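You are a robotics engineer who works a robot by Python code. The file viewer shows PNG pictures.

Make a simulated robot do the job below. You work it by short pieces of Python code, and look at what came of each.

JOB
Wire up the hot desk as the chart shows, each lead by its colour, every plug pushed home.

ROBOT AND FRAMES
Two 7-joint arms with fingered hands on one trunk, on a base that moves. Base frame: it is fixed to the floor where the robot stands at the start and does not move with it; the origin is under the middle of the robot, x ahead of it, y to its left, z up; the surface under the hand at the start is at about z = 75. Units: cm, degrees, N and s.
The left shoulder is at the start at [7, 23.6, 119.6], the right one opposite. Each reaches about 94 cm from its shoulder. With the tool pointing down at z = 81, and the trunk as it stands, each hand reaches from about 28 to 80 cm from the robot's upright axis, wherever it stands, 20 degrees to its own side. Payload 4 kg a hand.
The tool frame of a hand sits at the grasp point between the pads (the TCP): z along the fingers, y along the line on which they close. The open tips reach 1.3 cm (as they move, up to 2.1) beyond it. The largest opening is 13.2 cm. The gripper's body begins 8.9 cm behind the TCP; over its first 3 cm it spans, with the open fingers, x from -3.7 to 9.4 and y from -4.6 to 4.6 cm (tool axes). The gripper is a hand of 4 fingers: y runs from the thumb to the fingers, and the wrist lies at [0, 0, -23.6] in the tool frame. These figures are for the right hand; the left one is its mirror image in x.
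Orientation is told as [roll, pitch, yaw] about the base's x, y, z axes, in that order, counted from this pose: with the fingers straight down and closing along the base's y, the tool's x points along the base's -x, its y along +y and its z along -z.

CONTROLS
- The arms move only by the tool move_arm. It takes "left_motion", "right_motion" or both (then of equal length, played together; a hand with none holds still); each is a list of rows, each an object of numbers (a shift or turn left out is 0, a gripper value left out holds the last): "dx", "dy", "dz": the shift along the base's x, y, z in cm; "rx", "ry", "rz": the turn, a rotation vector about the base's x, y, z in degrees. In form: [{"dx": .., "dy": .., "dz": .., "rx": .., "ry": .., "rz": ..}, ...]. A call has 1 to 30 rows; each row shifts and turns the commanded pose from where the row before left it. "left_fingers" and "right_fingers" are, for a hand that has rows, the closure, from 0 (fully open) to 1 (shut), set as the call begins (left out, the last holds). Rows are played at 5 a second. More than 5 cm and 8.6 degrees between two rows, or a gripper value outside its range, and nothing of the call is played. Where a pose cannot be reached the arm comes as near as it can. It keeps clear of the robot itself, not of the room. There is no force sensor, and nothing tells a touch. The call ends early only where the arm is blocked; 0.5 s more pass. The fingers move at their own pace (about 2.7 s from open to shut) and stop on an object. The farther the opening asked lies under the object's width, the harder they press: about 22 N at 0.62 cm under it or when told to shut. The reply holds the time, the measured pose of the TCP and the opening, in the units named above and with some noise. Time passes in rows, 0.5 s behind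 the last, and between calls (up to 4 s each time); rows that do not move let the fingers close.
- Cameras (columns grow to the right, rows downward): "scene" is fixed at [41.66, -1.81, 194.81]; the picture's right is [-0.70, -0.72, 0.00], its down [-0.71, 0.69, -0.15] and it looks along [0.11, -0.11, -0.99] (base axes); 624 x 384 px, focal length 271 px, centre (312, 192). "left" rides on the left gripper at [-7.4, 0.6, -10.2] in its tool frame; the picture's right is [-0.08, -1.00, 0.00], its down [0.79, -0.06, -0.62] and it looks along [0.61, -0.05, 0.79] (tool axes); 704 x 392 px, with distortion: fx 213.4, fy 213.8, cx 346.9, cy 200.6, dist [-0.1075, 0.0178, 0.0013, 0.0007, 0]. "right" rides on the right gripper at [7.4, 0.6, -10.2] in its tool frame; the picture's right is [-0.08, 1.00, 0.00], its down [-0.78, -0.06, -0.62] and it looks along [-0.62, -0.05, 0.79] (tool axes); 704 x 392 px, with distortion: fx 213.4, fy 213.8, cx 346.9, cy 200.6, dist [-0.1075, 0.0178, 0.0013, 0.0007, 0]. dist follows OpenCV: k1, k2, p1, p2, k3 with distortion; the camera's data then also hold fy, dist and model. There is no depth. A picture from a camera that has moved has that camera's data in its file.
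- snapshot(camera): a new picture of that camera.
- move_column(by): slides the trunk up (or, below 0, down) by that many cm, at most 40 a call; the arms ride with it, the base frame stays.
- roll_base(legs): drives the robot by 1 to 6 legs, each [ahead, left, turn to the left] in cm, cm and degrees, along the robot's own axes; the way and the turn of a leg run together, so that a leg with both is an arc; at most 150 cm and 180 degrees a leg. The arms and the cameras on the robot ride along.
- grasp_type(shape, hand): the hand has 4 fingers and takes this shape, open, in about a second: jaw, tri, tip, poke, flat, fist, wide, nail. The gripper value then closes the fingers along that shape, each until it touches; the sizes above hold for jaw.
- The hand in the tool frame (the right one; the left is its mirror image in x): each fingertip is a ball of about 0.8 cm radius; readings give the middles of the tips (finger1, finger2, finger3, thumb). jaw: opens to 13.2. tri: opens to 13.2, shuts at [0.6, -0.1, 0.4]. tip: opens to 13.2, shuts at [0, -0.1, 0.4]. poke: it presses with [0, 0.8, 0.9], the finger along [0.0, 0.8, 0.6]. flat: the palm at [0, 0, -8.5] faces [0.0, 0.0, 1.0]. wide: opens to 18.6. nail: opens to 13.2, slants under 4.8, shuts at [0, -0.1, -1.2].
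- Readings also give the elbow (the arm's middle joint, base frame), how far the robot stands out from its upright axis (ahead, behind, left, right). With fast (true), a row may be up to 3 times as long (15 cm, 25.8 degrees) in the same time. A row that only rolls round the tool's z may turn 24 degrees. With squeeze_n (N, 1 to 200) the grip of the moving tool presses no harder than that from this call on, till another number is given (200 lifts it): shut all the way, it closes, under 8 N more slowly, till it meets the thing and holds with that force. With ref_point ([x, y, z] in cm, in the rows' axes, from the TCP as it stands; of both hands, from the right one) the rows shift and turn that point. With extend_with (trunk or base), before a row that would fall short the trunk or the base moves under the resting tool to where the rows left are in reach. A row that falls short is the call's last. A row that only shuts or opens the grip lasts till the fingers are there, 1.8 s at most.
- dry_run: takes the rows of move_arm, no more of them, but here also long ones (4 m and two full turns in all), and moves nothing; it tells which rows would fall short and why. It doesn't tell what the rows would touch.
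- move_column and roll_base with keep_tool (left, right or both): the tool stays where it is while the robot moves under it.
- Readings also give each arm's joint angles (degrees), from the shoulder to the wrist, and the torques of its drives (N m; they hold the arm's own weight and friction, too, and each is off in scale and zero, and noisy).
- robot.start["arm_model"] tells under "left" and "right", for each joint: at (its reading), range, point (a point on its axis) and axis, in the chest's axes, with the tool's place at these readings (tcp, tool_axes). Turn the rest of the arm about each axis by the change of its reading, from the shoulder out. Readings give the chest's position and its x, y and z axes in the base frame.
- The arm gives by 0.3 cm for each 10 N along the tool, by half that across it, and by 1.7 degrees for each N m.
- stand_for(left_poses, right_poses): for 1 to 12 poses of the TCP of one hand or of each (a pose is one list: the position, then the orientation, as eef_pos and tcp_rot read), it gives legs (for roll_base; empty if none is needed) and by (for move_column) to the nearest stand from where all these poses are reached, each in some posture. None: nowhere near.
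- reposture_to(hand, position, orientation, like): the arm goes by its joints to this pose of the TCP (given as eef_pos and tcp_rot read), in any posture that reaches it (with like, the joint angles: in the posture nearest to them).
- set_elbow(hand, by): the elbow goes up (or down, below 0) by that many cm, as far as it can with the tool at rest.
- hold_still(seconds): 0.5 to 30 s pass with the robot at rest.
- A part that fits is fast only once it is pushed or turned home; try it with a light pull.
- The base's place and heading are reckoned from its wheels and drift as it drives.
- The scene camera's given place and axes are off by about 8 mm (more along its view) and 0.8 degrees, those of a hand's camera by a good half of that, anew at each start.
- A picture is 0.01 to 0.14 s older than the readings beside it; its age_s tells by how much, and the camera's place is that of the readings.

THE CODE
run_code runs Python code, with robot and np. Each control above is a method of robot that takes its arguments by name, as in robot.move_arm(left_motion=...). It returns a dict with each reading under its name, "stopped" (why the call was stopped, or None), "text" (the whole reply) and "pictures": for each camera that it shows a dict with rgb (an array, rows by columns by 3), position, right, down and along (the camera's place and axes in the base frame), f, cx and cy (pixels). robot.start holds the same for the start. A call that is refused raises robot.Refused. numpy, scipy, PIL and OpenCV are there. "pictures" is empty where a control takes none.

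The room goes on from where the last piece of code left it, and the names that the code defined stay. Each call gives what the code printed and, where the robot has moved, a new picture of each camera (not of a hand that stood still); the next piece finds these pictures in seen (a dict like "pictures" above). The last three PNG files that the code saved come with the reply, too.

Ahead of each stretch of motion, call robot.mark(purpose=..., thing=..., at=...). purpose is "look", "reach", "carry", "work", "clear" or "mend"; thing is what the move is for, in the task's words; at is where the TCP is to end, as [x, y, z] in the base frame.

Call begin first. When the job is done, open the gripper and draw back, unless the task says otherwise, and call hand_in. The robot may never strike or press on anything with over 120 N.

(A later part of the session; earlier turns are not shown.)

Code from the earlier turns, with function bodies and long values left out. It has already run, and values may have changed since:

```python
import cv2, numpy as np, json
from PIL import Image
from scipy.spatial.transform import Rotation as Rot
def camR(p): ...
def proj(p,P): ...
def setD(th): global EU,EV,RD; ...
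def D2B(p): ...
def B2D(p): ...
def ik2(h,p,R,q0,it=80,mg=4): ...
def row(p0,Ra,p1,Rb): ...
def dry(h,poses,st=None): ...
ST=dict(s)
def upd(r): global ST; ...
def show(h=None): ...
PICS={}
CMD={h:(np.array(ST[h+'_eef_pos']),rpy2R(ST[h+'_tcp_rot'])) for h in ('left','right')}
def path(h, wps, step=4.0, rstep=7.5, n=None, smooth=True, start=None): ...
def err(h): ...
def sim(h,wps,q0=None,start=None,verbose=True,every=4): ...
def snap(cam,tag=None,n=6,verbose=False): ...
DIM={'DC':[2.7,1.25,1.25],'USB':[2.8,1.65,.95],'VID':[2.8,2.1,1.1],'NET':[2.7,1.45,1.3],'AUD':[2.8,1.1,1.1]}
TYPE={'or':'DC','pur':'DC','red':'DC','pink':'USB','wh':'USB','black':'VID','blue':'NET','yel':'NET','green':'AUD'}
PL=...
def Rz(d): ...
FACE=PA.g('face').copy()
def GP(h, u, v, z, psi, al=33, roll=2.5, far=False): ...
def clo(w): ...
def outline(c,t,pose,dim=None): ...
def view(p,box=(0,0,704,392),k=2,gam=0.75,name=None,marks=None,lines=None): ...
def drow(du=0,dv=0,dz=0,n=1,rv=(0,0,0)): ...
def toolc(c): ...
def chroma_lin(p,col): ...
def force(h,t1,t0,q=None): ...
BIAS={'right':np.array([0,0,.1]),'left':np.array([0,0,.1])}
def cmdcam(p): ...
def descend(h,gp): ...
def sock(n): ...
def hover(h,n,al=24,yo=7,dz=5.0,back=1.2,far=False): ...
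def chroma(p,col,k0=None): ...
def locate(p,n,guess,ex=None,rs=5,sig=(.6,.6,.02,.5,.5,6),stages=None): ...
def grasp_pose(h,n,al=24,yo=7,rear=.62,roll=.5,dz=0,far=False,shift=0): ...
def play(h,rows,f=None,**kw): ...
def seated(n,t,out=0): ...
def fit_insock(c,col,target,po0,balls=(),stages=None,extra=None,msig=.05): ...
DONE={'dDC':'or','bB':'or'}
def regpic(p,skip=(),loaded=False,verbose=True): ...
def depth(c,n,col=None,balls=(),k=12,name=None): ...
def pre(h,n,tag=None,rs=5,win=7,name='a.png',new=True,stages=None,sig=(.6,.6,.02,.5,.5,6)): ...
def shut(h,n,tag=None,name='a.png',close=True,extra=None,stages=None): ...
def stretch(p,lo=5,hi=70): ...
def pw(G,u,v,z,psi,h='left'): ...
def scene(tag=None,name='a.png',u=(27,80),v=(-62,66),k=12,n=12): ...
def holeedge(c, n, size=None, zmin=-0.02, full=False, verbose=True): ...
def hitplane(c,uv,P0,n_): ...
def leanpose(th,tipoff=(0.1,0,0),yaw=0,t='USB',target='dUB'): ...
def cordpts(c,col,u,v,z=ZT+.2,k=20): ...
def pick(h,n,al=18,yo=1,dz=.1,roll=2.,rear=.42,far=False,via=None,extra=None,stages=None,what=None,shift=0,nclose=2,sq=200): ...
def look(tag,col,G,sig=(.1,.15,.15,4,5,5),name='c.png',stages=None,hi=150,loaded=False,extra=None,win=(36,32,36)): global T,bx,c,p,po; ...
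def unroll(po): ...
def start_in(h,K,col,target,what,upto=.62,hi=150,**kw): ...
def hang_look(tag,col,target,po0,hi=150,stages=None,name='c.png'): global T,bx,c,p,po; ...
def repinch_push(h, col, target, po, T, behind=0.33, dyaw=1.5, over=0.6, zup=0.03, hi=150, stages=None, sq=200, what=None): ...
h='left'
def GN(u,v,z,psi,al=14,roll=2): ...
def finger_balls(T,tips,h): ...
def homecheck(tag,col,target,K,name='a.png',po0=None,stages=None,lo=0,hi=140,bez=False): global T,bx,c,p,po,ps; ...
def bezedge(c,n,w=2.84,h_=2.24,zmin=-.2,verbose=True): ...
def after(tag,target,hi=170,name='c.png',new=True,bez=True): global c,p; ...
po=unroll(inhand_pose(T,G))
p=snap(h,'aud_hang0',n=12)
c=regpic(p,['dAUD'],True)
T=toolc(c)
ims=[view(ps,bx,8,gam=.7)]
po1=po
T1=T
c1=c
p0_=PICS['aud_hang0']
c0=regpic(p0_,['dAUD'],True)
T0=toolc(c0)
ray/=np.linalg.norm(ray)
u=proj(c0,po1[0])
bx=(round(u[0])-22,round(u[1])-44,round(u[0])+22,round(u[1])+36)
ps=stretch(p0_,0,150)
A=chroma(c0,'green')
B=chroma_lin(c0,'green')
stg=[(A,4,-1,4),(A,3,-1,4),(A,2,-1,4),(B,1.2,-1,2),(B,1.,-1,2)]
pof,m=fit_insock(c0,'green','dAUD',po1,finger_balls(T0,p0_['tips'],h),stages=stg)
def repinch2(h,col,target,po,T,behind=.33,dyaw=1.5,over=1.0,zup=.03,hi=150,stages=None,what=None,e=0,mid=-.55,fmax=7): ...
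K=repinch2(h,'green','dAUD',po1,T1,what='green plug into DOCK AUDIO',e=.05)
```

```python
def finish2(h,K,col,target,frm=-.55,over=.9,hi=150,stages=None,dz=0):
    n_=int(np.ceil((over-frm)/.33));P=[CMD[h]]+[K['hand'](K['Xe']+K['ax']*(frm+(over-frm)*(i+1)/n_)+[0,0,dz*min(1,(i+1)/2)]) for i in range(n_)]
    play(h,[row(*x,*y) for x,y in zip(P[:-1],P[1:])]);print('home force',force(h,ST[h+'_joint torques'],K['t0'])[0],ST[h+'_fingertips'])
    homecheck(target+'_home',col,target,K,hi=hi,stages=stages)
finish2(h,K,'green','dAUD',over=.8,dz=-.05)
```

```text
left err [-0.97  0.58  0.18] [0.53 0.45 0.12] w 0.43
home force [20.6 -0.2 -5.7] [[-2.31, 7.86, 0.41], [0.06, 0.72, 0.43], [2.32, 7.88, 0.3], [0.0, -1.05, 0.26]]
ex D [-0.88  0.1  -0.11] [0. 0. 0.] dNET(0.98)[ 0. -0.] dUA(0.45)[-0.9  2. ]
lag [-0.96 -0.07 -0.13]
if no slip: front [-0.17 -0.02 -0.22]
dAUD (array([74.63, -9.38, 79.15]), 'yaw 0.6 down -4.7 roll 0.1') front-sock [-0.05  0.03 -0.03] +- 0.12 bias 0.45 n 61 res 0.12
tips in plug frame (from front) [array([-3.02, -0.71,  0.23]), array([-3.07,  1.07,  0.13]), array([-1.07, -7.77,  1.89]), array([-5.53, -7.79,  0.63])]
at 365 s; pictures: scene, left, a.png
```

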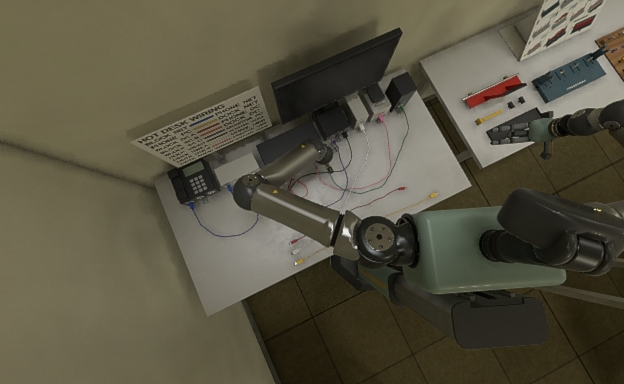

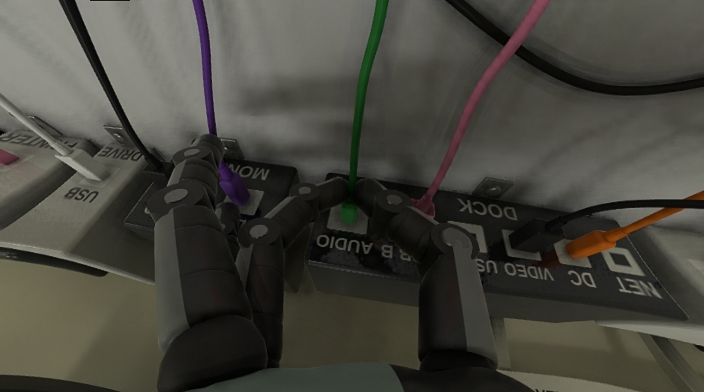

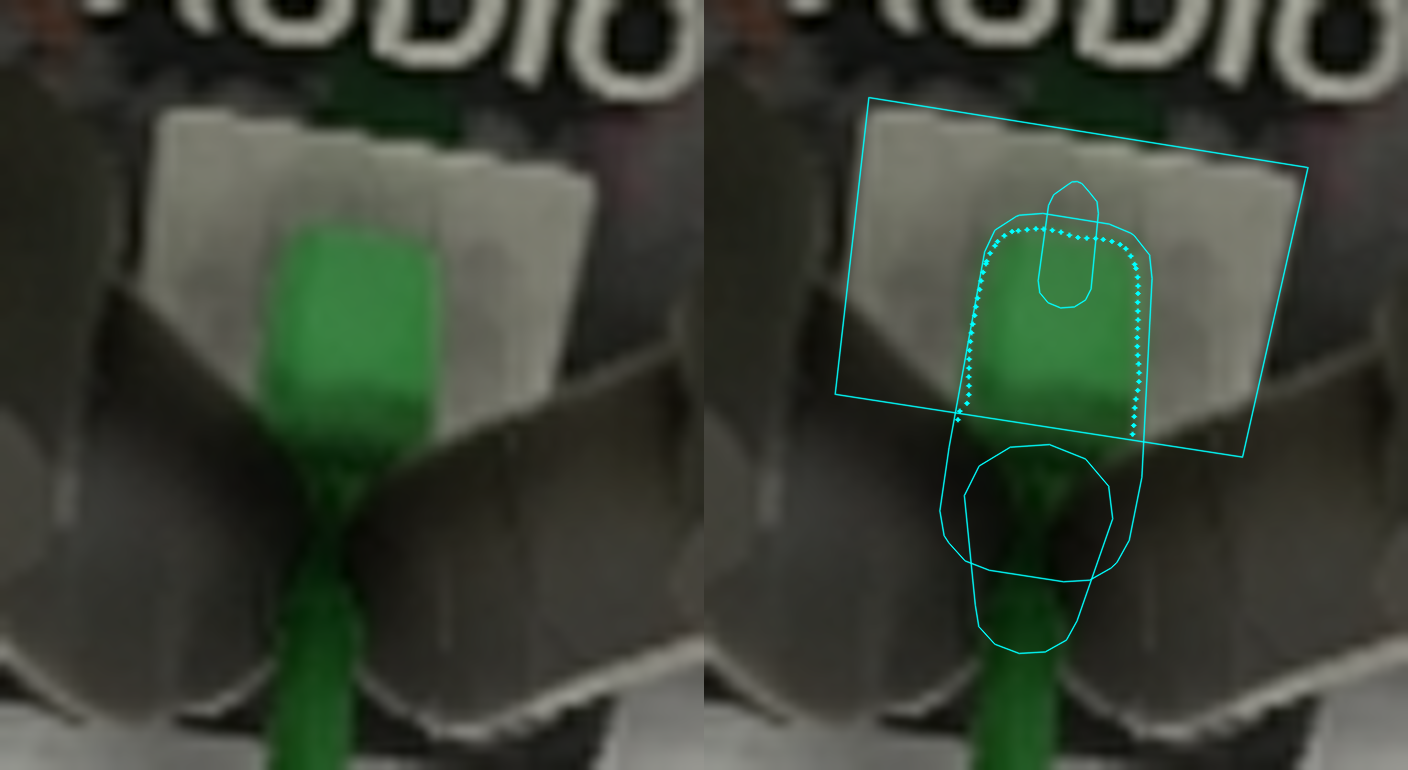

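```python
DONE['dAUD']='green'
q=scene('s_aud','a.png',u=(27,80),v=(-62,50),k=14)
u0=proj(q,D2B((37,20,75.5)))
Image.fromarray(view(q,(u0[0]-30,u0[1]-30,u0[0]+40,u0[1]+25),14)).save('b.png')
```

```text
at 365 s; pictures: a.png, b.png
```

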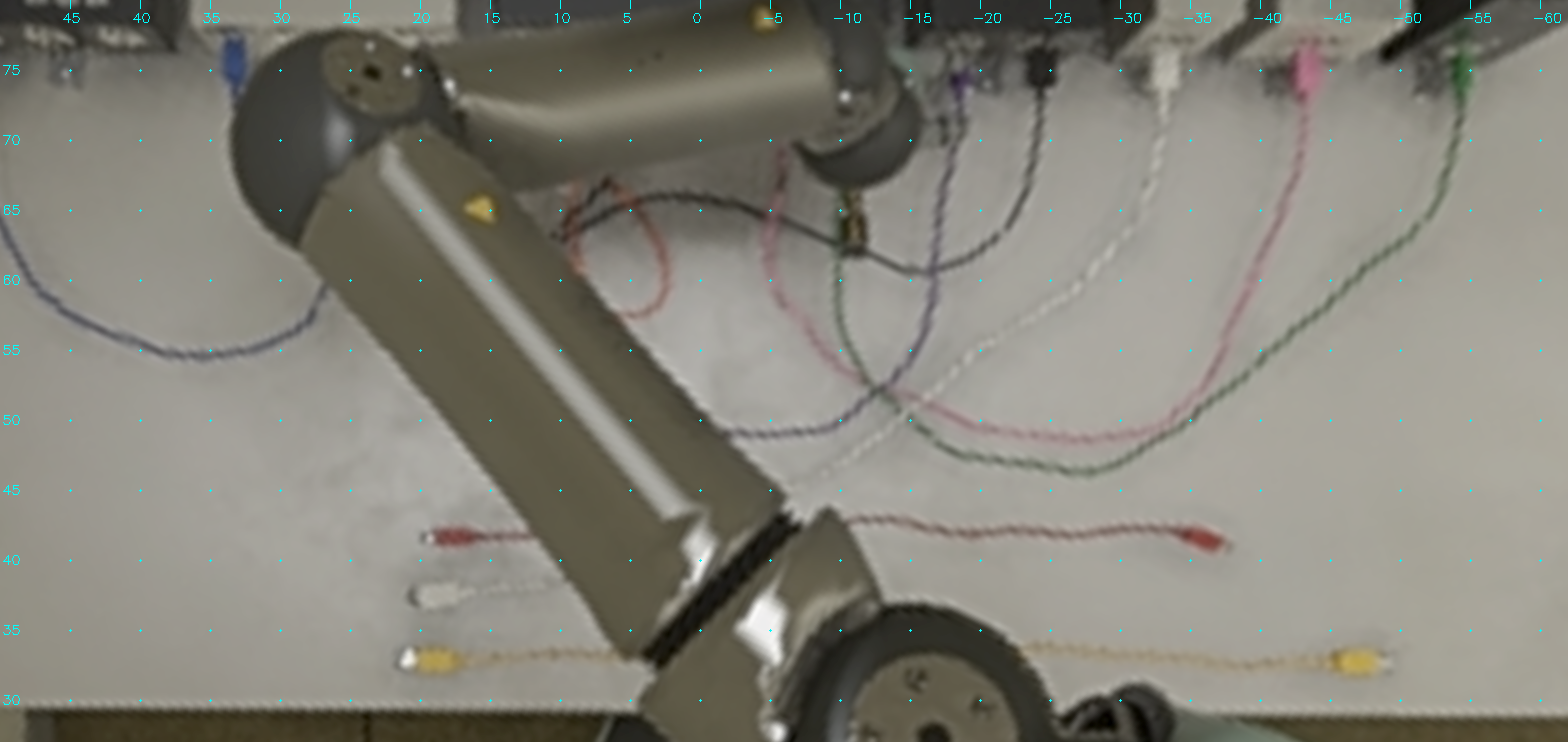

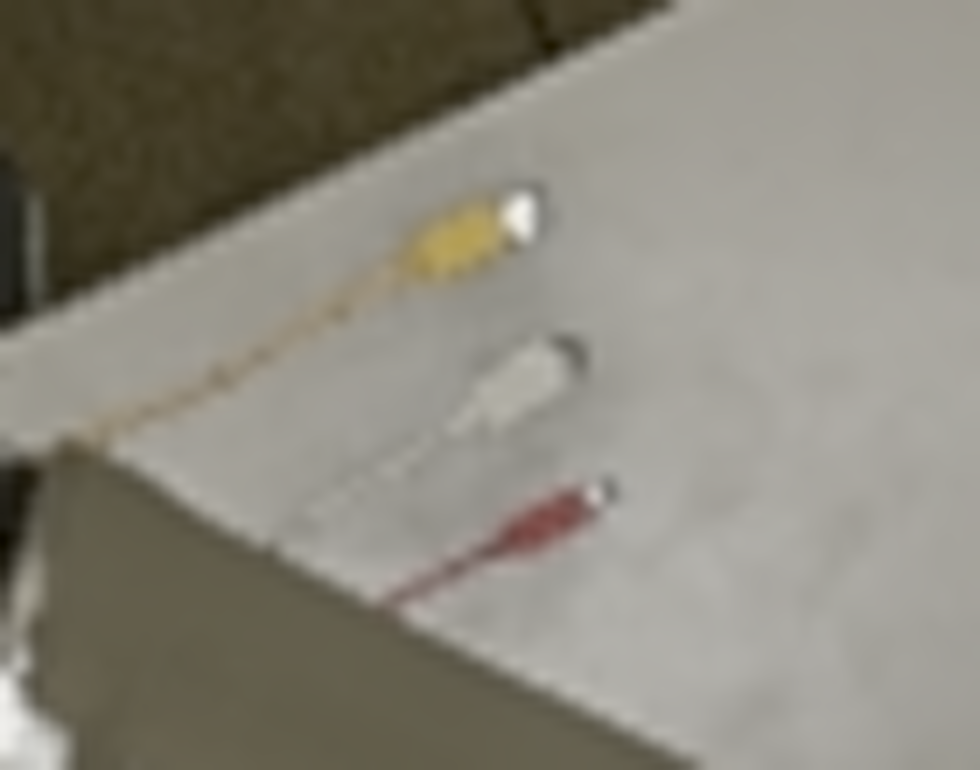

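```python
PL['whL']=[37.5,18.9,93.];PL['redL']=[41.7,17.7,90.];PL['yelL']=[32.8,18.8,90.];PL['redR']=[41.4,-36.1,-105.];PL['yelR']=[32.7,-47.,-90.]
n='whL'
for al in(18,14,10):
    hv=hover(h,n,al=al,yo=0,dz=4.2);gp=grasp_pose(h,n,al=al,yo=0,dz=.1,roll=2,rear=.42)
    wps=[GP(h,65,-6,84,5,15),GP(h,55,4,84,40,10),GP(h,44,14,82,75,al-4),hv,gp]
    print(al,dry(h,wps,ST)['text'][:600])
    sim(h,wps,every=3)
```

```text
18 every row is in reach
left fingertips at the last pose, as now bent (base frame): [[49.0, 0.4, 75.6], [42.7, 4.4, 76.0], [50.2, 4.6, 77.2], [41.0, 4.8, 76.1]]
0 [  76.   67. -111.  119.  -49.  -34.   65.] 0.0 [ 58.  20. 124.]
3 [  79.   74. -111.  134.  -66.  -37.   92.] 0.0 [ 55.  23. 125.]
6 [  77.   85. -113.  141.  -67.  -39.  108.] 0.0 [ 50.  27. 126.]
9 [  99.   99. -144.  141.  -63.  -45.  115.] 1.6 [ 42.  31. 126.]
12 [  91.  116. -144.  141.  -56.  -52.  115.] 1.5 [ 31.  32. 126.]
15 [  62.   96. -144.  135.  -23.  -58.  127.] 0.0 [ 42.  31. 127.]
14 every row is in reach
left fingertips at the last pose, as now bent (base frame): [[49.0, 0.4, 75.7], [42.7, 4.4, 76.0], [50.2, 4.6, 77.0], [41.0, 4.8, 76.1]]
0 [  76.   67. -111.  119.  -49.  -34.   65.] 0.0 [ 58.  20. 124.]
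3 [  79.   74. -111.  134.  -66.  -37.   92.] 0.0 [ 55.  23. 125.]
6 [  77.   85. -113.  141.  -67.  -39.  108.] 0.0 [ 50.  27. 126.]
9 [ 102.  104. -144.  141.  -65.  -43.  110.] 1.3 [ 39.  31. 125.]
12 [ 112.  143. -141.  141.  -81.  -50.  103.] 0.7 [ 19.  27. 116.]
15 [ 101.  144. -144.  134.  -60.  -50.  100.] 2.7 [ 16.  27. 121.]
10 every row is in reach
left fingertips at the last pose, as now bent (base frame): [[49.0, 0.3, 75.9], [42.7, 4.4, 76.1], [50.2, 4.7, 76.9], [41.0, 4.8, 76.1]]
0 [  76.   67. -111.  119.  -49.  -34.   65.] 0.0 [ 58.  20. 124.]
3 [  79.   74. -111.  134.  -66.  -37.   92.] 0.0 [ 55.  23. 125.]
6 [  77.   85. -113.  141.  -67.  -39.  108.] 0.0 [ 50.  27. 126.]
9 [ 106.  109. -144.  141.  -67.  -41.  106.] 1.0 [ 37.  32. 124.]
12 [ 110.  144. -137.  141.  -79.  -44.   99.] 0.1 [ 18.  27. 117.]
15 [  98.  144. -144.  133.  -55.  -46.   96.] 1.9 [ 16.  28. 122.]
at 365 s; pictures: scene
```

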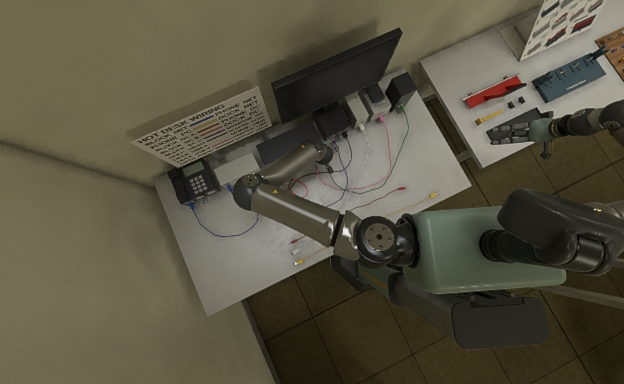

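```python
print(ST['chest position'],B2D(ST['chest position']).round(1),[ (k,ST[k]) for k in ST if 'col' in k or 'trunk' in k or 'base' in k])
am=robot.start['arm_model']['left']
print(am)
```

```text
[9.34, -26.33, 128.65] [ 17.1 -22.1 128.6] [('trunk travel left (down, up)', [-76.8, 17.2])]
{'at': [125.5, 13.41, -113.66, 82.08, -81.15, 35.87, -115.79], 'range': [[-66.0, 170.0], [-23.0, 147.0], [-147.0, 147.0], [2.0, 144.0], [-84.0, 84.0], [-115.0, 115.0], [-172.0, 172.0]], 'point': [[6.59, 16.36, 0.03], [6.59, 23.68, 0.02], [14.83, 26.11, 5.94], [35.31, 28.96, 19.1], [51.93, 6.24, 17.56], [56.1, 8.23, 11.23], [56.13, 8.23, 5.73]], 'axis': [[0.0, -1.0, 0.0011], [-0.5835, 0.0009, 0.8121], [-0.79, -0.2325, -0.5673], [0.4589, 0.3895, -0.7986], [-0.7264, -0.3532, -0.5896], [-0.435, 0.9004, -0.0034], [-0.0055, 0.0011, 1.0]], 'slides': [False, False, False, False, False, False, False], 'tcp': [56.23, 8.21, -12.41], 'tool_axes': [[-1.0, 0.0001, -0.0055], [0.0001, 1.0, -0.0011], [0.0055, -0.0011, -1.0]]}
at 365 s; pictures: none, as the robot has not moved
```

```python
def sim2(wps,dz=0,q0=None,start=None,dD=(0,0)):
    ch=np.array(ST['chest position'])+D2B((dD[0],dD[1],dz));CA=np.array(ST['chest axes'])
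    q=np.array(q0 if q0 is not None else ST[h+'_joint angles'],float);cur=start or CMD[h];res=[]
    q,e,pts=ik2(h,CA@(cur[0]-ch),CA@cur[1],q,it=40,mg=3)
    for name,w_ in wps:
        rows=path(h,w_,start=cur);p_,R_=cur;em=0;j4=0
        for r in rows:
            p_=p_+[r['dx'],r['dy'],r['dz']];R_=Rot.from_rotvec([r['rx'],r['ry'],r['rz']],degrees=True).as_matrix()@R_
            q,e,pts=ik2(h,CA@(p_-ch),CA@R_,q,it=20,mg=3);em=max(em,e);j4=max(j4,q[3])
        cur=w_[-1];print('  ',name,q.round(0),'maxerr',round(em,1),'maxj4',round(j4),'el',B2D(pts[3]@CA+ch).round(0))
ins=lambda v:GP(h,73,v,79.5,-3.5,18)
plan=[('whL',[GP(h,65,-6,84,5,15),GP(h,55,4,84,40,15),GP(h,44,14,82,75,18),GP(h,37.5,18,76,93,18)]),
('dUA',[GP(h,42,12,77,90,18),GP(h,52,4,82,45,18),GP(h,63,-1,82,5,18),ins(-.6)]),
('redL',[GP(h,65,0,84,5,15),GP(h,55,6,84,40,15),GP(h,41.7,17,76,90,18)]),
('pDC',[GP(h,48,27,81,60,18),GP(h,62,39,81,15,18),ins(41)]),
('redR',[GP(h,62,35,85,-10,18),GP(h,52,10,84,-60,18),GP(h,46,-4,76,-110,18)]),
('bA',[GP(h,52,5,82,-60,18),GP(h,62,25,82,-5,18),ins(28.8)]),
('yelL',[GP(h,62,28,84,10,18),GP(h,45,22,83,60,18),GP(h,32.8,18,76,90,18)]),
('pPC',[GP(h,45,32,81,60,18),GP(h,62,44,81,15,18),ins(46)]),
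('yelR',[GP(h,62,40,85,-10,18),GP(h,48,10,84,-60,18),GP(h,36,-7,76,-110,18)]),
('dNET',[GP(h,46,0,82,-60,18),GP(h,62,12,83,-5,18),ins(12.6)])]
for dz in(0,5,10,14):
    print(dz);sim2(plan,dz)
```

```text
0
   whL [-63.   2.  40. 134. -55. -69.  60.] maxerr 2.0 maxj4 141 el [  6.  12. 111.]
   dUA [ -1. -12.  37. 116. -12. -92. -98.] maxerr 1.2 maxj4 141 el [32. -8. 94.]
   redL [-42. -14.  26. 132.  65. -79. -71.] maxerr 0.4 maxj4 141 el [ 10.  -2. 101.]
   pDC [  20.   27.   85.   68.  -11.  -92. -147.] maxerr 0.0 maxj4 132 el [ 49.  11. 101.]
   redR [  12.  -20.   79.   93.  -81. -112. -169.] maxerr 18.0 maxj4 130 el [ 36. -14.  96.]
   bA [  21.    9.   83.   90.  -24.  -97. -131.] maxerr 14.0 maxj4 132 el [47.  1. 97.]
   yelL [ 24. -20. 144. 132. -81. -81. -35.] maxerr 2.3 maxj4 138 el [ 39. -16.  97.]
   pPC [  13.   43.   88.   45.  -46.  -81. -115.] maxerr 0.4 maxj4 132 el [ 47.  19. 106.]
   yelR [  39.  -20.  144.  108.  -81. -112. -169.] maxerr 34.0 maxj4 140 el [ 46. -19. 101.]
   dNET [ 23.  -9.  80. 106. -58. -98. -94.] maxerr 30.4 maxj4 138 el [ 44. -10.  97.]
5
   whL [  14.   86. -102.  126.  -14.  -57.  126.] maxerr 0.0 maxj4 137 el [ 45.  29. 128.]
   dUA [ 35.  73. -71. 107. -42. -33.  36.] maxerr 0.0 maxj4 134 el [ 52.  24. 123.]
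   redL [  5.  85. -83. 125. -28. -55. 131.] maxerr 0.0 maxj4 135 el [ 46.  29. 128.]
   pDC [  1.  87. -61.  59. -13.  24.  11.] maxerr 0.0 maxj4 125 el [ 46.  29. 129.]
   redR [ -4.  76. -53. 122. -39. -22. -69.] maxerr 0.0 maxj4 127 el [ 45.  28. 122.]
   bA [ -1.  93. -56.  84. -15.   5.  18.] maxerr 0.0 maxj4 128 el [ 47.  29. 133.]
   yelL [-12.  84. -89. 127.  12. -60. 104.] maxerr 0.0 maxj4 132 el [ 43.  30. 127.]
   pPC [  5.  81. -60.  41. -20.  34.   1.] maxerr 0.0 maxj4 126 el [ 47.  28. 125.]
   yelR [-11.  72. -61. 129. -26. -36. -75.] maxerr 0.0 maxj4 132 el [ 43.  28. 120.]
   dNET [  4.  85. -47. 102. -30. -18.  23.] maxerr 0.0 maxj4 135 el [ 47.  28. 129.]
10
   whL [  6.  79. -95. 117. -12. -55. 125.] maxerr 0.0 maxj4 129 el [ 45.  28. 129.]
   dUA [ 30.  68. -72. 100. -35. -33.  30.] maxerr 0.0 maxj4 126 el [ 52.  23. 126.]
   redL [ -2.  78. -77. 116. -23. -54. 125.] maxerr 0.0 maxj4 127 el [ 45.  28. 129.]
   pDC [  8.  78. -67.  48. -14.  26.   6.] maxerr 0.0 maxj4 117 el [ 47.  27. 129.]
   redR [  0.  70. -60. 113. -34. -21. -75.] maxerr 0.0 maxj4 119 el [ 45.  26. 124.]
   bA [  1.  84. -57.  76. -16.   5.  13.] maxerr 0.0 maxj4 120 el [ 46.  29. 133.]
   yelL [-16.  77. -82. 118.   8. -58. 106.] maxerr 0.0 maxj4 124 el [ 42.  29. 128.]
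   pPC [ 18.  67. -78.  20. -16.  42.   2.] maxerr 0.0 maxj4 117 el [ 49.  24. 124.]
   yelR [ -9.  66. -65. 120. -22. -34. -80.] maxerr 0.0 maxj4 123 el [ 42.  26. 122.]
   dNET [  5.  78. -50.  94. -27. -19.  17.] maxerr 0.0 maxj4 127 el [ 47.  27. 129.]
14
   whL [  1.  73. -90. 109. -11. -53. 123.] maxerr 0.0 maxj4 122 el [ 44.  27. 130.]
   dUA [ 30.  64. -75.  93. -29. -31.  26.] maxerr 0.0 maxj4 120 el [ 52.  22. 127.]
   redL [ -6.  73. -74. 108. -20. -52. 120.] maxerr 0.0 maxj4 120 el [ 44.  28. 129.]
   pDC [ 14.  69. -75.  34. -12.  30.   6.] maxerr 0.0 maxj4 109 el [ 48.  25. 128.]
   redR [  4.  66. -67. 105. -31. -19. -78.] maxerr 0.0 maxj4 113 el [ 46.  25. 126.]
   bA [  3.  77. -58.  68. -16.   6.   9.] maxerr 0.0 maxj4 113 el [ 47.  27. 132.]
   yelL [-19.  71. -76. 110.   5. -56. 105.] maxerr 0.0 maxj4 117 el [ 40.  28. 129.]
   pPC [ 18.  45. -90.   5.  -0.  59.  18.] maxerr 1.6 maxj4 110 el [ 48.  22. 124.]
   yelR [   2.   30. -144.    5.   81.   36.   -4.] maxerr 22.3 maxj4 5 el [ 37.  13. 112.]
   dNET [  22.   53. -144.    5.   81.   31.   99.] maxerr 21.9 maxj4 5 el [ 47.  20. 121.]
at 365 s; pictures: none, as the robot has not moved
```

```python
p0,R_=CMD[h];a=(p0+D2B((-.95,0,0)),R_);a2=(a[0]+D2B((-.6,0,.7)),R_);b=(a[0]+D2B((-2.0,0,2.0)),R_)
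play(h,[row(p0,R_,*a)])
robot.mark(purpose='clear',thing='green plug in DOCK AUDIO',at=(b[0]+[0,0,6]).tolist())
play(h,drow(n=1)+[row(*a,*a2),row(*a2,*b)],clo(2.0))
after('aud_after','dAUD')
depth(regpic(p,['dAUD']),'dAUD')
```

```text
left err [0.05 0.42 0.28] [ 0.45 -0.05  0.29] w 0.42
left err [-0.05  0.56  0.44] [ 0.35 -0.16  0.25] w 2.09
ex D [-0.09  0.06  0.1 ] [ 0.03 -0.01  0.03] dNET(0.98)[0. 0.] dUA(0.43)[-0.8  0.5]
dAUD bezel offset [ 0.019 -0.007] size -0.011 res 0.003
dAUD (array([74.59, -9.39, 79.43]), 'yaw 0.3 down 6.0 roll -1.0') front-sock [-0.1   0.01  0.01] +- 0.12 bias 0.41 n 73 res 0.16
ex D [-0.09  0.06  0.1 ] [ 0.03 -0.01  0.03] dNET(0.98)[0. 0.] dUA(0.43)[-0.8  0.5]
dAUD (array([74.59, -9.38, 79.35]), 'yaw -0.0 down 2.6 roll -0.4') front-sock [-0.09  0.01 -0.  ] +- 0.11 bias 0.28 n 75 res 0.1
at 367 s; pictures: scene, left, c.png
```

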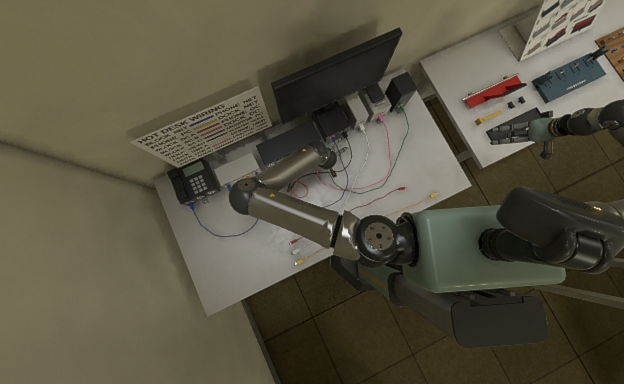

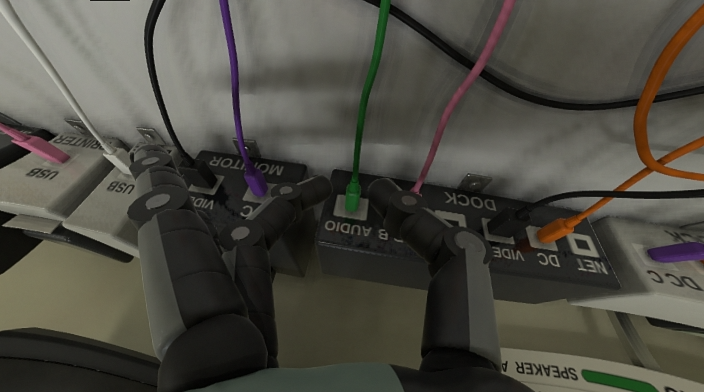

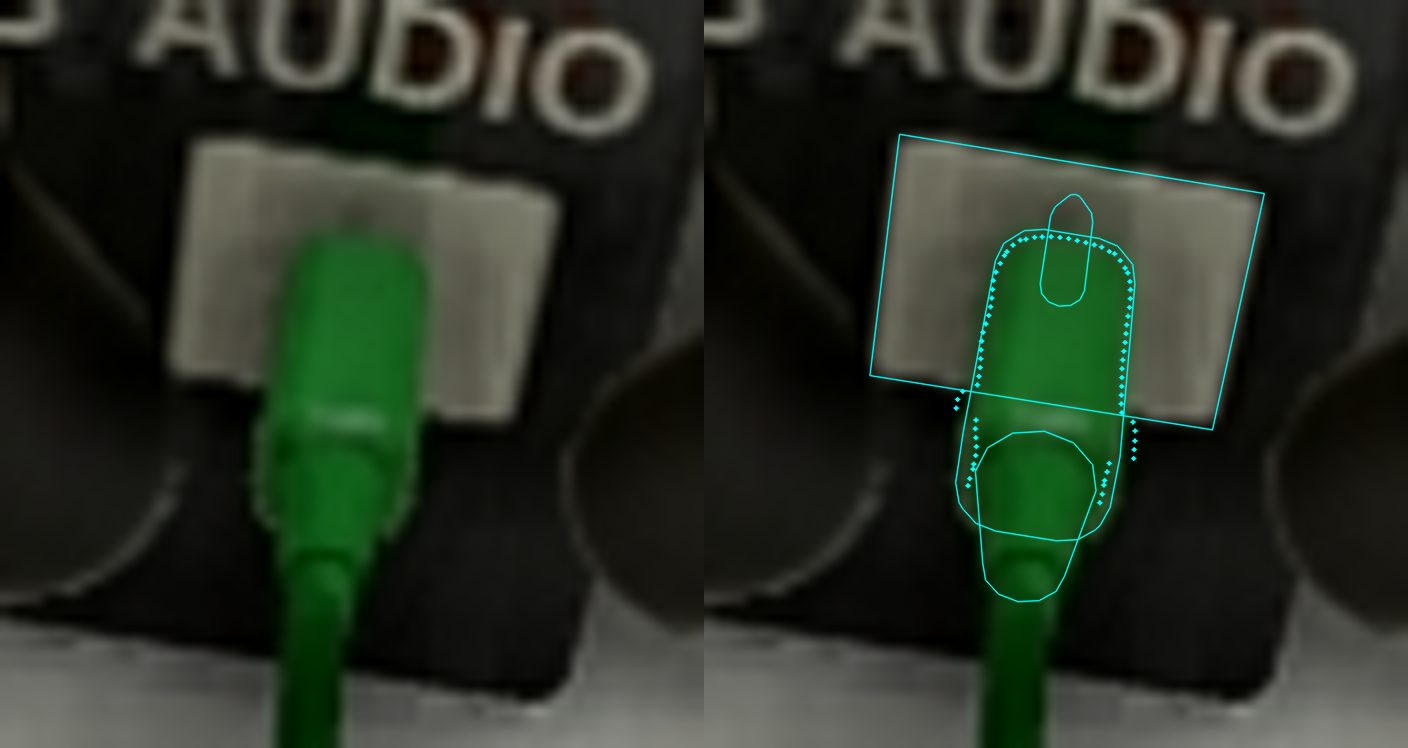

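```python
r=upd(robot.move_column(by=6))
for hh in CMD:CMD[hh]=(CMD[hh][0]+[0,0,6],CMD[hh][1])
print(err(h),ST['chest position'])
n='whL';hv=hover(h,n,al=18,yo=0,dz=4.2);hv=(hv[0]-BIAS[h],hv[1])
wps=[GP(h,58,0,86,35,18),GP(h,44,12,83,78,18),hv]
print(dry(h,wps+[grasp_pose(h,n,al=18,yo=0,dz=.1,roll=2,rear=.42)],ST)['text'][:100]);sim(h,wps,every=4)
rows=path(h,wps,step=4,rstep=7.5);print(len(rows))
robot.mark(purpose='reach',thing='white plug',at=hv[0].tolist())
play(h,rows,clo(3.0));show(h)
```

```text
(array([-0.2 ,  0.68,  0.09]), array([ 0.35, -0.16,  0.25])) [9.74, -26.46, 134.88]
every row is in reach
left fingertips at the last pose, as now bent (base frame): [[50.2, -0.4, 77.3
0 [  74.   69. -111.  124.  -48.  -41.   71.] 0.0 [ 57.  21. 130.]
4 [  70.   68. -115.  134.  -69.  -52.  121.] 0.0 [ 57.  21. 128.]
8 [  61.   75. -121.  138.  -66.  -59.  147.] 0.0 [ 53.  25. 128.]
12 [  46.   88. -132.  132.  -18.  -60.  131.] 0.0 [ 46.  29. 131.]
13
left err [0.09 0.53 0.46] [0.59 0.45 0.12] w 3.04
left D [37.68 16.97 80.77] rpy [2.2, 18.6, -104.4] w 3.04 q [43.1, 89.6, -129.0, 132.3, -19.3, -59.1, 130.1] el [ 46.  30. 131.]
at 372 s; pictures: scene, right, left
```

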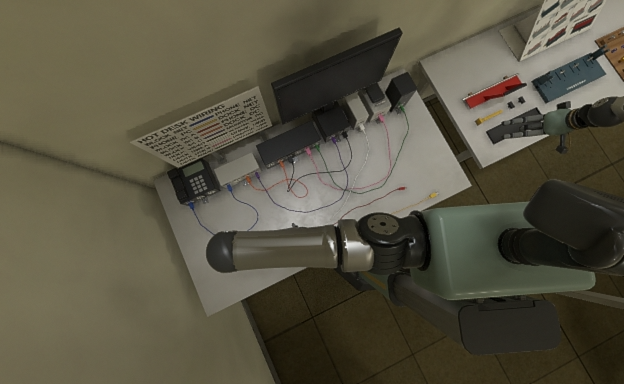

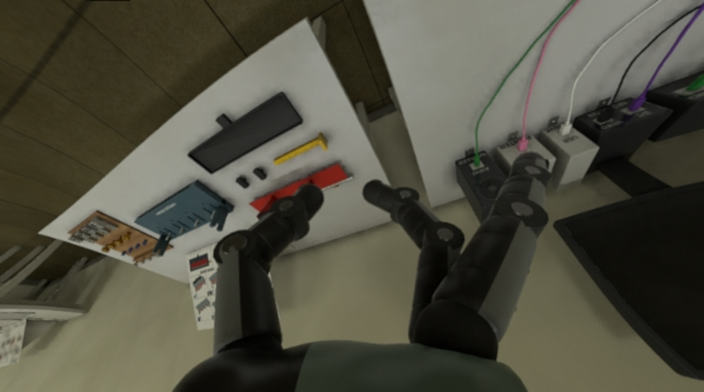

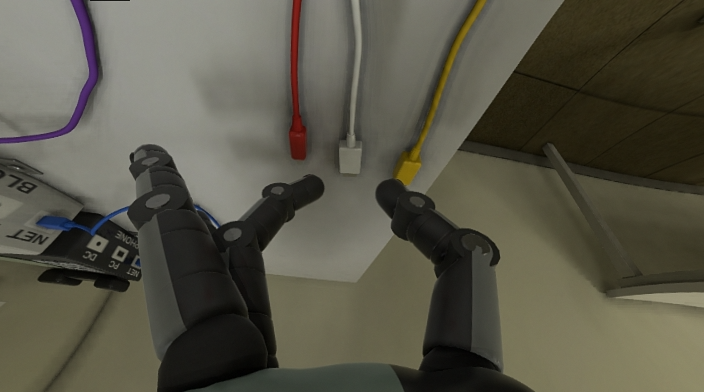

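```python
c=pre(h,'whL',rs=5,win=7)
q=cmdcam(PICS['whL_pre']);q['right'],q['down'],q['along']=camR(PICS['whL_pre'])
ims=[]
for nn in('redL','yelL'):
    PL[nn],im=locate(q,nn,PL[nn],rs=6);ims.append(cv2.resize(im,(500,500)))
Image.fromarray(np.hstack(ims)).save('b.png')
print(cordpts(c,'red',(39,45),[14,13,12,11,10,9,8]));print(BIAS)
```

```text
ex D [0.06 0.12 0.21] [ 0.06 -0.05  0.08] pDC(0.99)[-0.   0.1] pPC(0.99)[0.1 0. ]
bias [0.05 0.54 0.37]
Traceback (most recent call last):
  File "code269", line 1, in <module>
    c=pre(h,'whL',rs=5,win=7)
  File "code77", line 11, in pre
    PL[n],im=locate(q,n,PL[n],rs=rs,stages=stages,sig=sig);c=cal(q);u_,v_=PL[n][:2];k=600//(2*win)
             ~~~~~~^^^^^^^^^^^^^^^^^^^^^^^^^^^^^^^^^^^^^^^
  File "code64", line 17, in locate
    u0=proj(c,po[0])+sh;X=B2D(hit(c,*u0,po[0][2]));po=ontable((X[0],X[1],guess[2]),t,ZT)
                              ~~~^^^^^^^^^^^^^^^^
  File "code2", line 21, in hit
    r=ray(p,u,v); o=np.asarray(p['position'],float); return o+r*(z-o[2])/r[2]
TypeError: 'numpy.ndarray' object is not callable
at 372 s; pictures: none, as the robot has not moved
```

```python
import linecache,re
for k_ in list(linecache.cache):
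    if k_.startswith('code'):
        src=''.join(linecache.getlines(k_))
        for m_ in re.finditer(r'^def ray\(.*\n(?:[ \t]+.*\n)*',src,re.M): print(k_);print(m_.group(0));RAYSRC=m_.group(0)
# any other function names shadowed?
names=set()
for k_ in list(linecache.cache):
    if k_.startswith('code'): names|=set(re.findall(r'^def (\w+)\(',''.join(linecache.getlines(k_)),re.M))
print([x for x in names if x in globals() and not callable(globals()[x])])
```

```text
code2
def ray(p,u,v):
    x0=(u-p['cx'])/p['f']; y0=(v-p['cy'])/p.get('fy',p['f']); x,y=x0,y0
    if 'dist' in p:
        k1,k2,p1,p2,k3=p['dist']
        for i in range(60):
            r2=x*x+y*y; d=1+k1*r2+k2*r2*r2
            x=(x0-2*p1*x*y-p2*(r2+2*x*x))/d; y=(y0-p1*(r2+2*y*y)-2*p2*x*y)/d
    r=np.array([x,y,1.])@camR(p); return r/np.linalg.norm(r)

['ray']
at 372 s; pictures: none, as the robot has not moved
```

```python
exec(RAYSRC)
c=pre(h,'whL',rs=5,win=7,new=False)
q=cmdcam(PICS['whL_pre']);q['right'],q['down'],q['along']=camR(PICS['whL_pre'])
ims=[]
for nn in('redL','yelL'):
    PL[nn],im=locate(q,nn,PL[nn],rs=6);ims.append(cv2.resize(im,(500,500)))
Image.fromarray(np.hstack(ims)).save('b.png')
print(cordpts(c,'red',(39,45),[14,13,12,11,10,9,8]));print(B2D(BIAS[h]))
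```

```text
ex D [0.04 0.07 0.1 ] [ 0.03 -0.02  0.07] pDC(0.99)[-0.  0.] pPC(0.99)[0.1 0. ]
bias [0.07 0.57 0.4 ]
plug x [-0.03  0.03  0.    0.07  0.28  3.96 -0.33] +- [0.03 0.01 0.02 0.48 0.48 0.51 0.08] n 114 res 0.21
whL [37.66 18.96 96.96]
plug x [ 0.1  -0.02 -0.   -0.1   0.03  0.01  0.61] +- [0.03 0.01 0.02 0.49 0.49 0.59 0.09] n 96 res 0.15
redL [41.74 18.09 90.01]
plug x [-0.03  0.   -0.   -0.05  0.08 -0.38  0.29] +- [0.03 0.01 0.02 0.49 0.48 0.68 0.09] n 96 res 0.13
yelL [32.97 19.24 89.62]
[[41.85 14.    0.35 85.61]
 [41.84 13.    0.4  87.69]
 [41.76 12.    0.4  87.35]
 [41.69 11.    0.35 87.93]
 [41.59 10.    0.35 89.01]
 [ 0.    9.    0.    0.  ]
 [ 0.    8.    0.    0.  ]]
[0.05373525 0.54355497 0.36036388]
at 372 s; pictures: a.png, b.png
```

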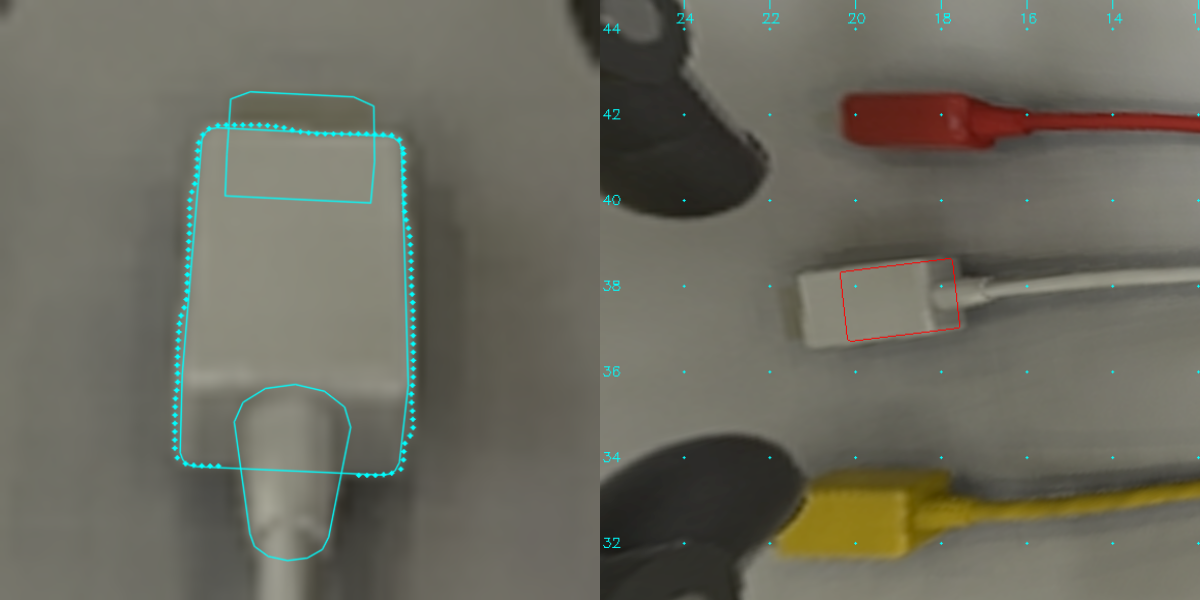

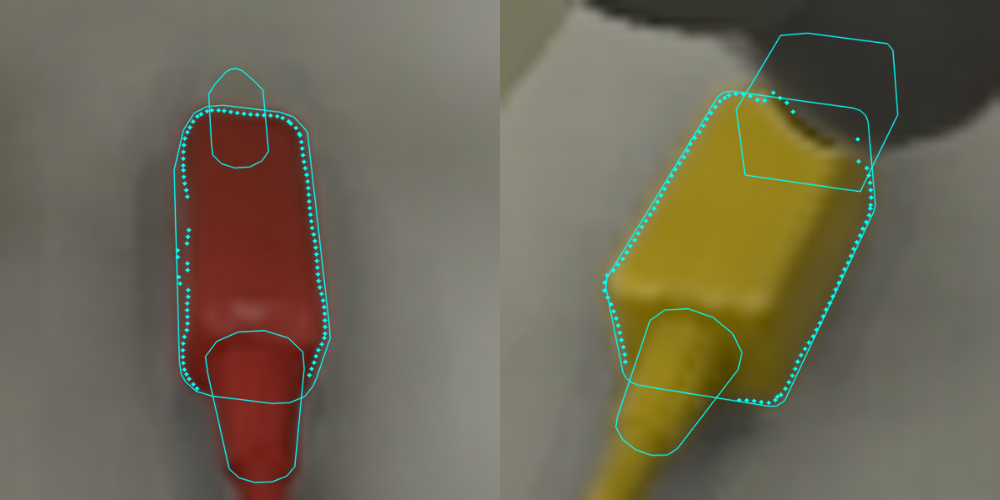

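```python
def pick(h,n,al=18,yo=1,dz=.1,roll=2.,rear=.42,far=False,via=None,extra=None,stages=None,what=None,shift=0,nclose=2,sq=200,op=None):
    gp=grasp_pose(h,n,al=al,yo=yo,dz=dz,roll=roll,rear=rear,far=far,shift=shift);t_=ST[h+'_joint torques']
    robot.mark(purpose='reach',thing=what,at=gp[0].tolist())
    play(h,via(gp) if via else descend(h,gp),clo(op) if op else None);print('force',force(h,ST[h+'_joint torques'],t_)[0])
    play(h,drow(n=nclose),1.0,squeeze_n=sq);print(ST[h+'_fingertips'],'force',force(h,ST[h+'_joint torques'],t_)[0])
    PICS[n+'_shut']=snap(h,n=10)
    return shut(h,n,close=False,extra=extra,stages=stages)
G=pick(h,'whL',al=18,yo=0,dz=.05,roll=2,rear=.42,what='white plug',sq=5,op=2.45)
```

```text
left err [-0.33  0.48  0.36] [0.33 0.62 0.17] w 2.38
force [  1.2   2.8 -18.2]
left err [-0.39  0.4   0.46] [0.41 0.82 0.14] w 1.57
[[-2.33, 8.7, -0.06], [-0.02, 1.29, 0.52], [2.31, 8.83, -0.14], [0.0, -1.87, 0.3]] force [  3.2   2.7 -13. ]
ex D [-0.38 -0.03  0.06] [-0.03  0.03  0.03] pDC(0.99)[-0.  0.] pPC(0.99)[ 0.1 -0. ]
lag [-0.39 -0.04  0.05]
plug x [ 0.01 -0.05  0.02 -1.65 -0.91  0.18  0.08] +- [0.06 0.01 0.04 1.22 1.03 0.59 0.15] n 98 res 0.18
(array([37.13, 18.9 , 75.65]), 'yaw 97.2 down -0.9 roll -1.7') half height 0.53
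tips in plug frame (from front) [array([-2.21, -1.44,  0.36]), array([-2.25,  1.72,  0.6 ]), array([-0.03, -7.88,  1.12]), array([-4.41, -7.87, -0.27])]
at 375 s; pictures: scene, left, a.png
```

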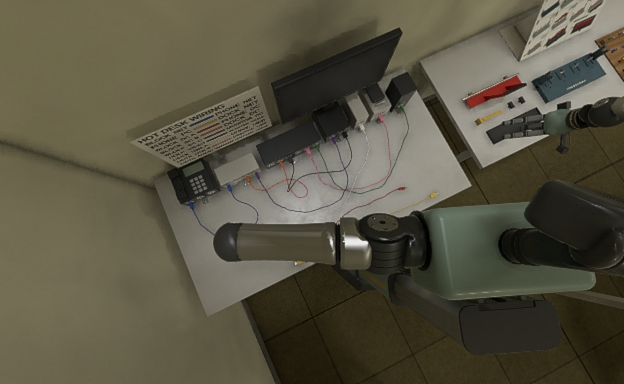

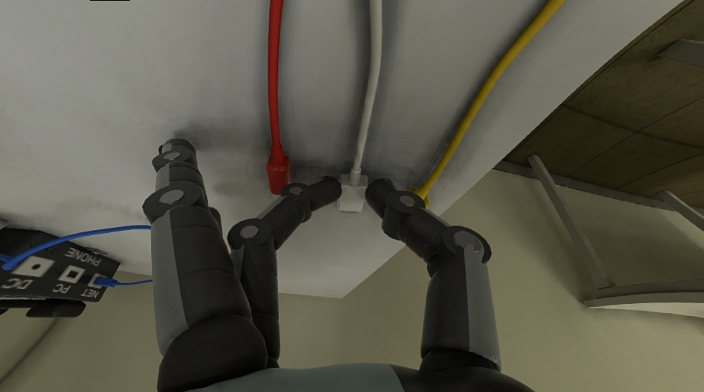

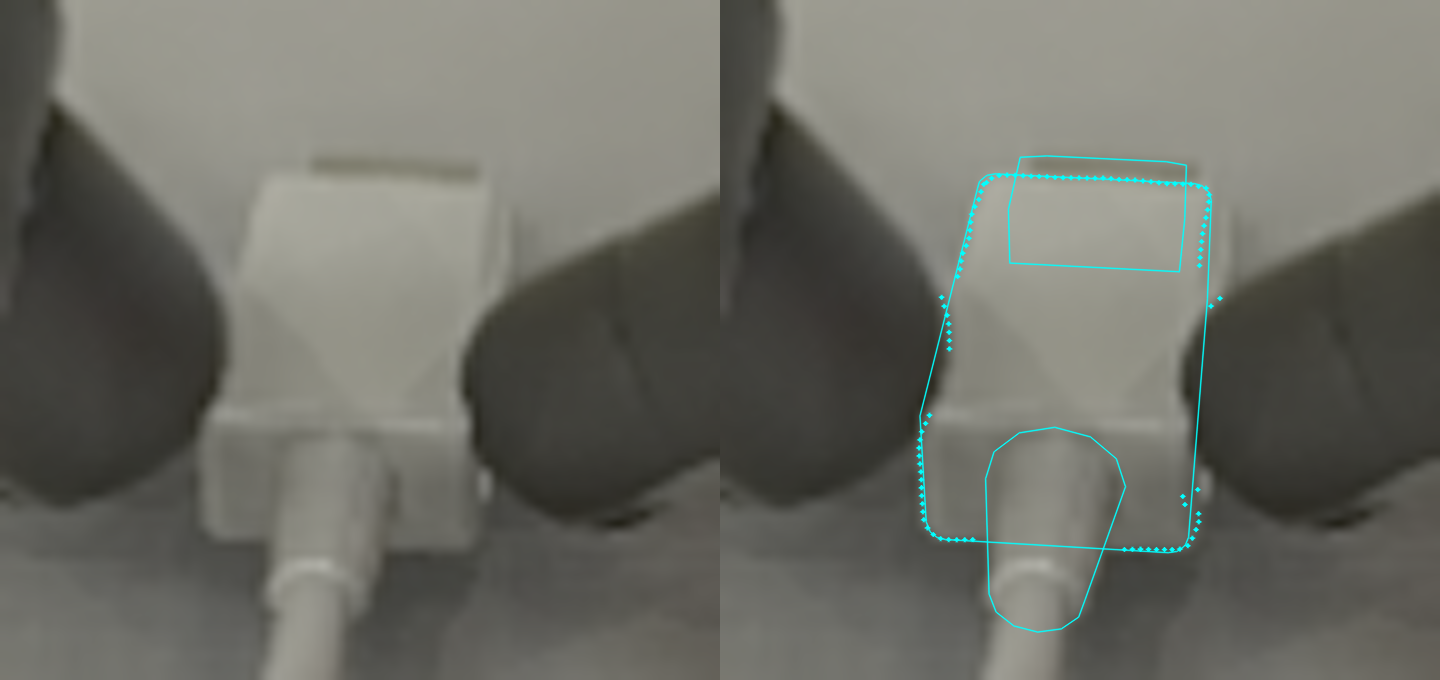

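```python
tgt=pw(G,41.8,12.3,76.75,89)
robot.mark(purpose='carry',thing='white plug',at=tgt[0].tolist())
p0,R_=CMD[h];st=(p0+[0,0,1.3],R_)
tgt=(tgt[0]+[0,0,-.15],tgt[1])
rows=drow(dz=-.25)+drow(n=1)+drow(dz=.55)+drow(dz=1.0)+path(h,[(tgt[0]+D2B((-1.5,1.0,.7)),tgt[1]),tgt],step=2.2,start=st)
print(len(rows));play(h,rows)
G1=look('whL_l1','wh',G,sig=(.1,.15,.2,4,6,5))
print(cordpts(c,'red',(39.5,44.5),[17,16,15.5,15,9,8.5,8,7.5]))
```

```text
8
left err [-0.03  0.26  0.45] [0.33 0.21 0.41] w 1.43
ex D [ 0.05 -0.09  0.03] [-0.01  0.01 -0.03] bA(0.99)[-0. -0.] pDC(0.28)[ 1.8 -2. ] pPC(0.38)[ 1.2 -2. ]
lag [ 0.05 -0.09  0.03] [[-2.3, 9.14, -0.33], [0.01, 1.33, 0.54], [2.29, 8.98, -0.31], [-0.02, -1.8, 0.34]]
plug x [-0.02 -0.08 -0.03  0.39 -0.95  0.85  0.03] +- [0.09 0.01 0.07 1.33 1.29 0.61 0.17] n 92 res 0.28
(array([41.92, 12.2 , 76.61]), 'yaw 90.3 down -1.3 roll 0.6')
tips in plug frame (from front) [array([-2.17, -1.39,  0.4 ]), array([-2.21,  1.74,  0.59])]
[[41.83 17.    1.   85.22]
 [43.66 16.    3.    7.63]
 [43.21 15.5   3.55  7.52]
 [42.97 15.    4.15  7.87]
 [41.37  9.    0.2  19.44]
 [41.33  8.5   0.2  37.12]
 [41.29  8.    0.15 58.81]
 [41.25  7.5   0.15 71.96]]
at 377 s; pictures: scene, left, c.png
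```

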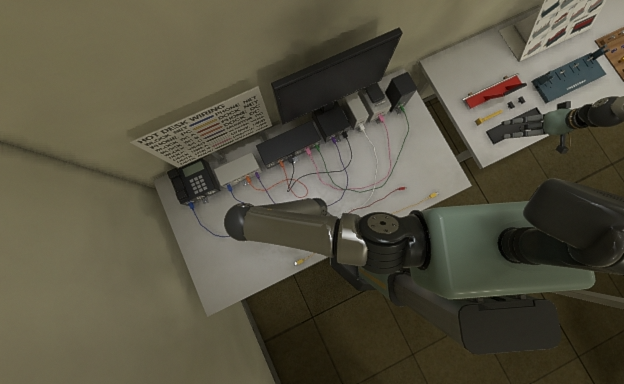

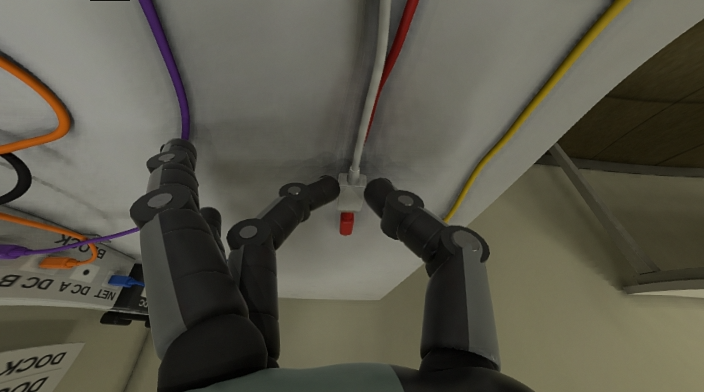

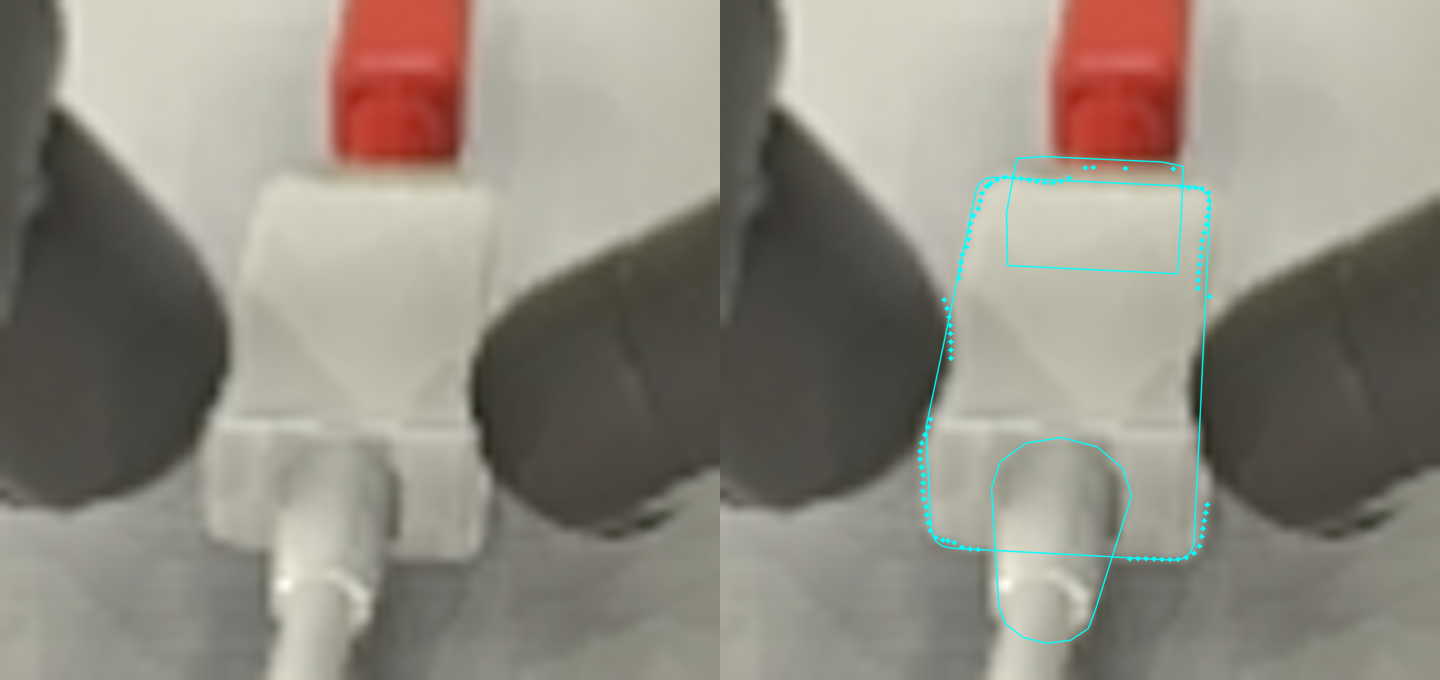

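```python
t0=ST[h+'_joint torques']
robot.mark(purpose='work',thing='white plug',at=(CMD[h][0]+[0,0,-1.4]).tolist())
play(h,drow(du=-.1,dz=-.5)+drow(dz=-.35)+drow(dz=-.3)+drow(dz=-.25));print(force(h,ST[h+'_joint torques'],t0)[0],ST[h+'_fingertips'])
G2=look('whL_l2','wh',(G1[0]+[0,0,-.3],G1[1]),sig=(.15,.15,.3,5,8,5),loaded=True)
```

```text
left err [-0.2   0.44  0.71] [0.54 0.3  0.24] w 1.64
[ -0.6  -0.3 -15.8] [[-2.27, 8.91, -0.3], [0.01, 1.33, 0.54], [2.29, 8.98, -0.31], [0.07, -1.71, 0.28]]
ex D [-0.25 -0.11  0.43] [-0.    0.01  0.02] bA(0.99)[0. 0.] pDC(0.62)[-0.2  0.5] pPC(0.13)[ 2.2 -1.8]
lag [-0.26 -0.12  0.43] [[-2.27, 8.91, -0.3], [0.01, 1.33, 0.54], [2.29, 8.98, -0.31], [0.07, -1.71, 0.28]]
plug x [-0.13 -0.01  0.09  8.38 -4.26  3.54 -0.35] +- [0.12 0.01 0.1  2.39 3.32 0.88 0.18] n 49 res 0.27
(array([41.53, 11.95, 75.98]), 'yaw 93.3 down -6.0 roll 8.9')
tips in plug frame (from front) [array([-2.03, -1.31,  0.27]), array([-1.81,  1.73,  0.08])]
at 378 s; pictures: scene, left, c.png
```

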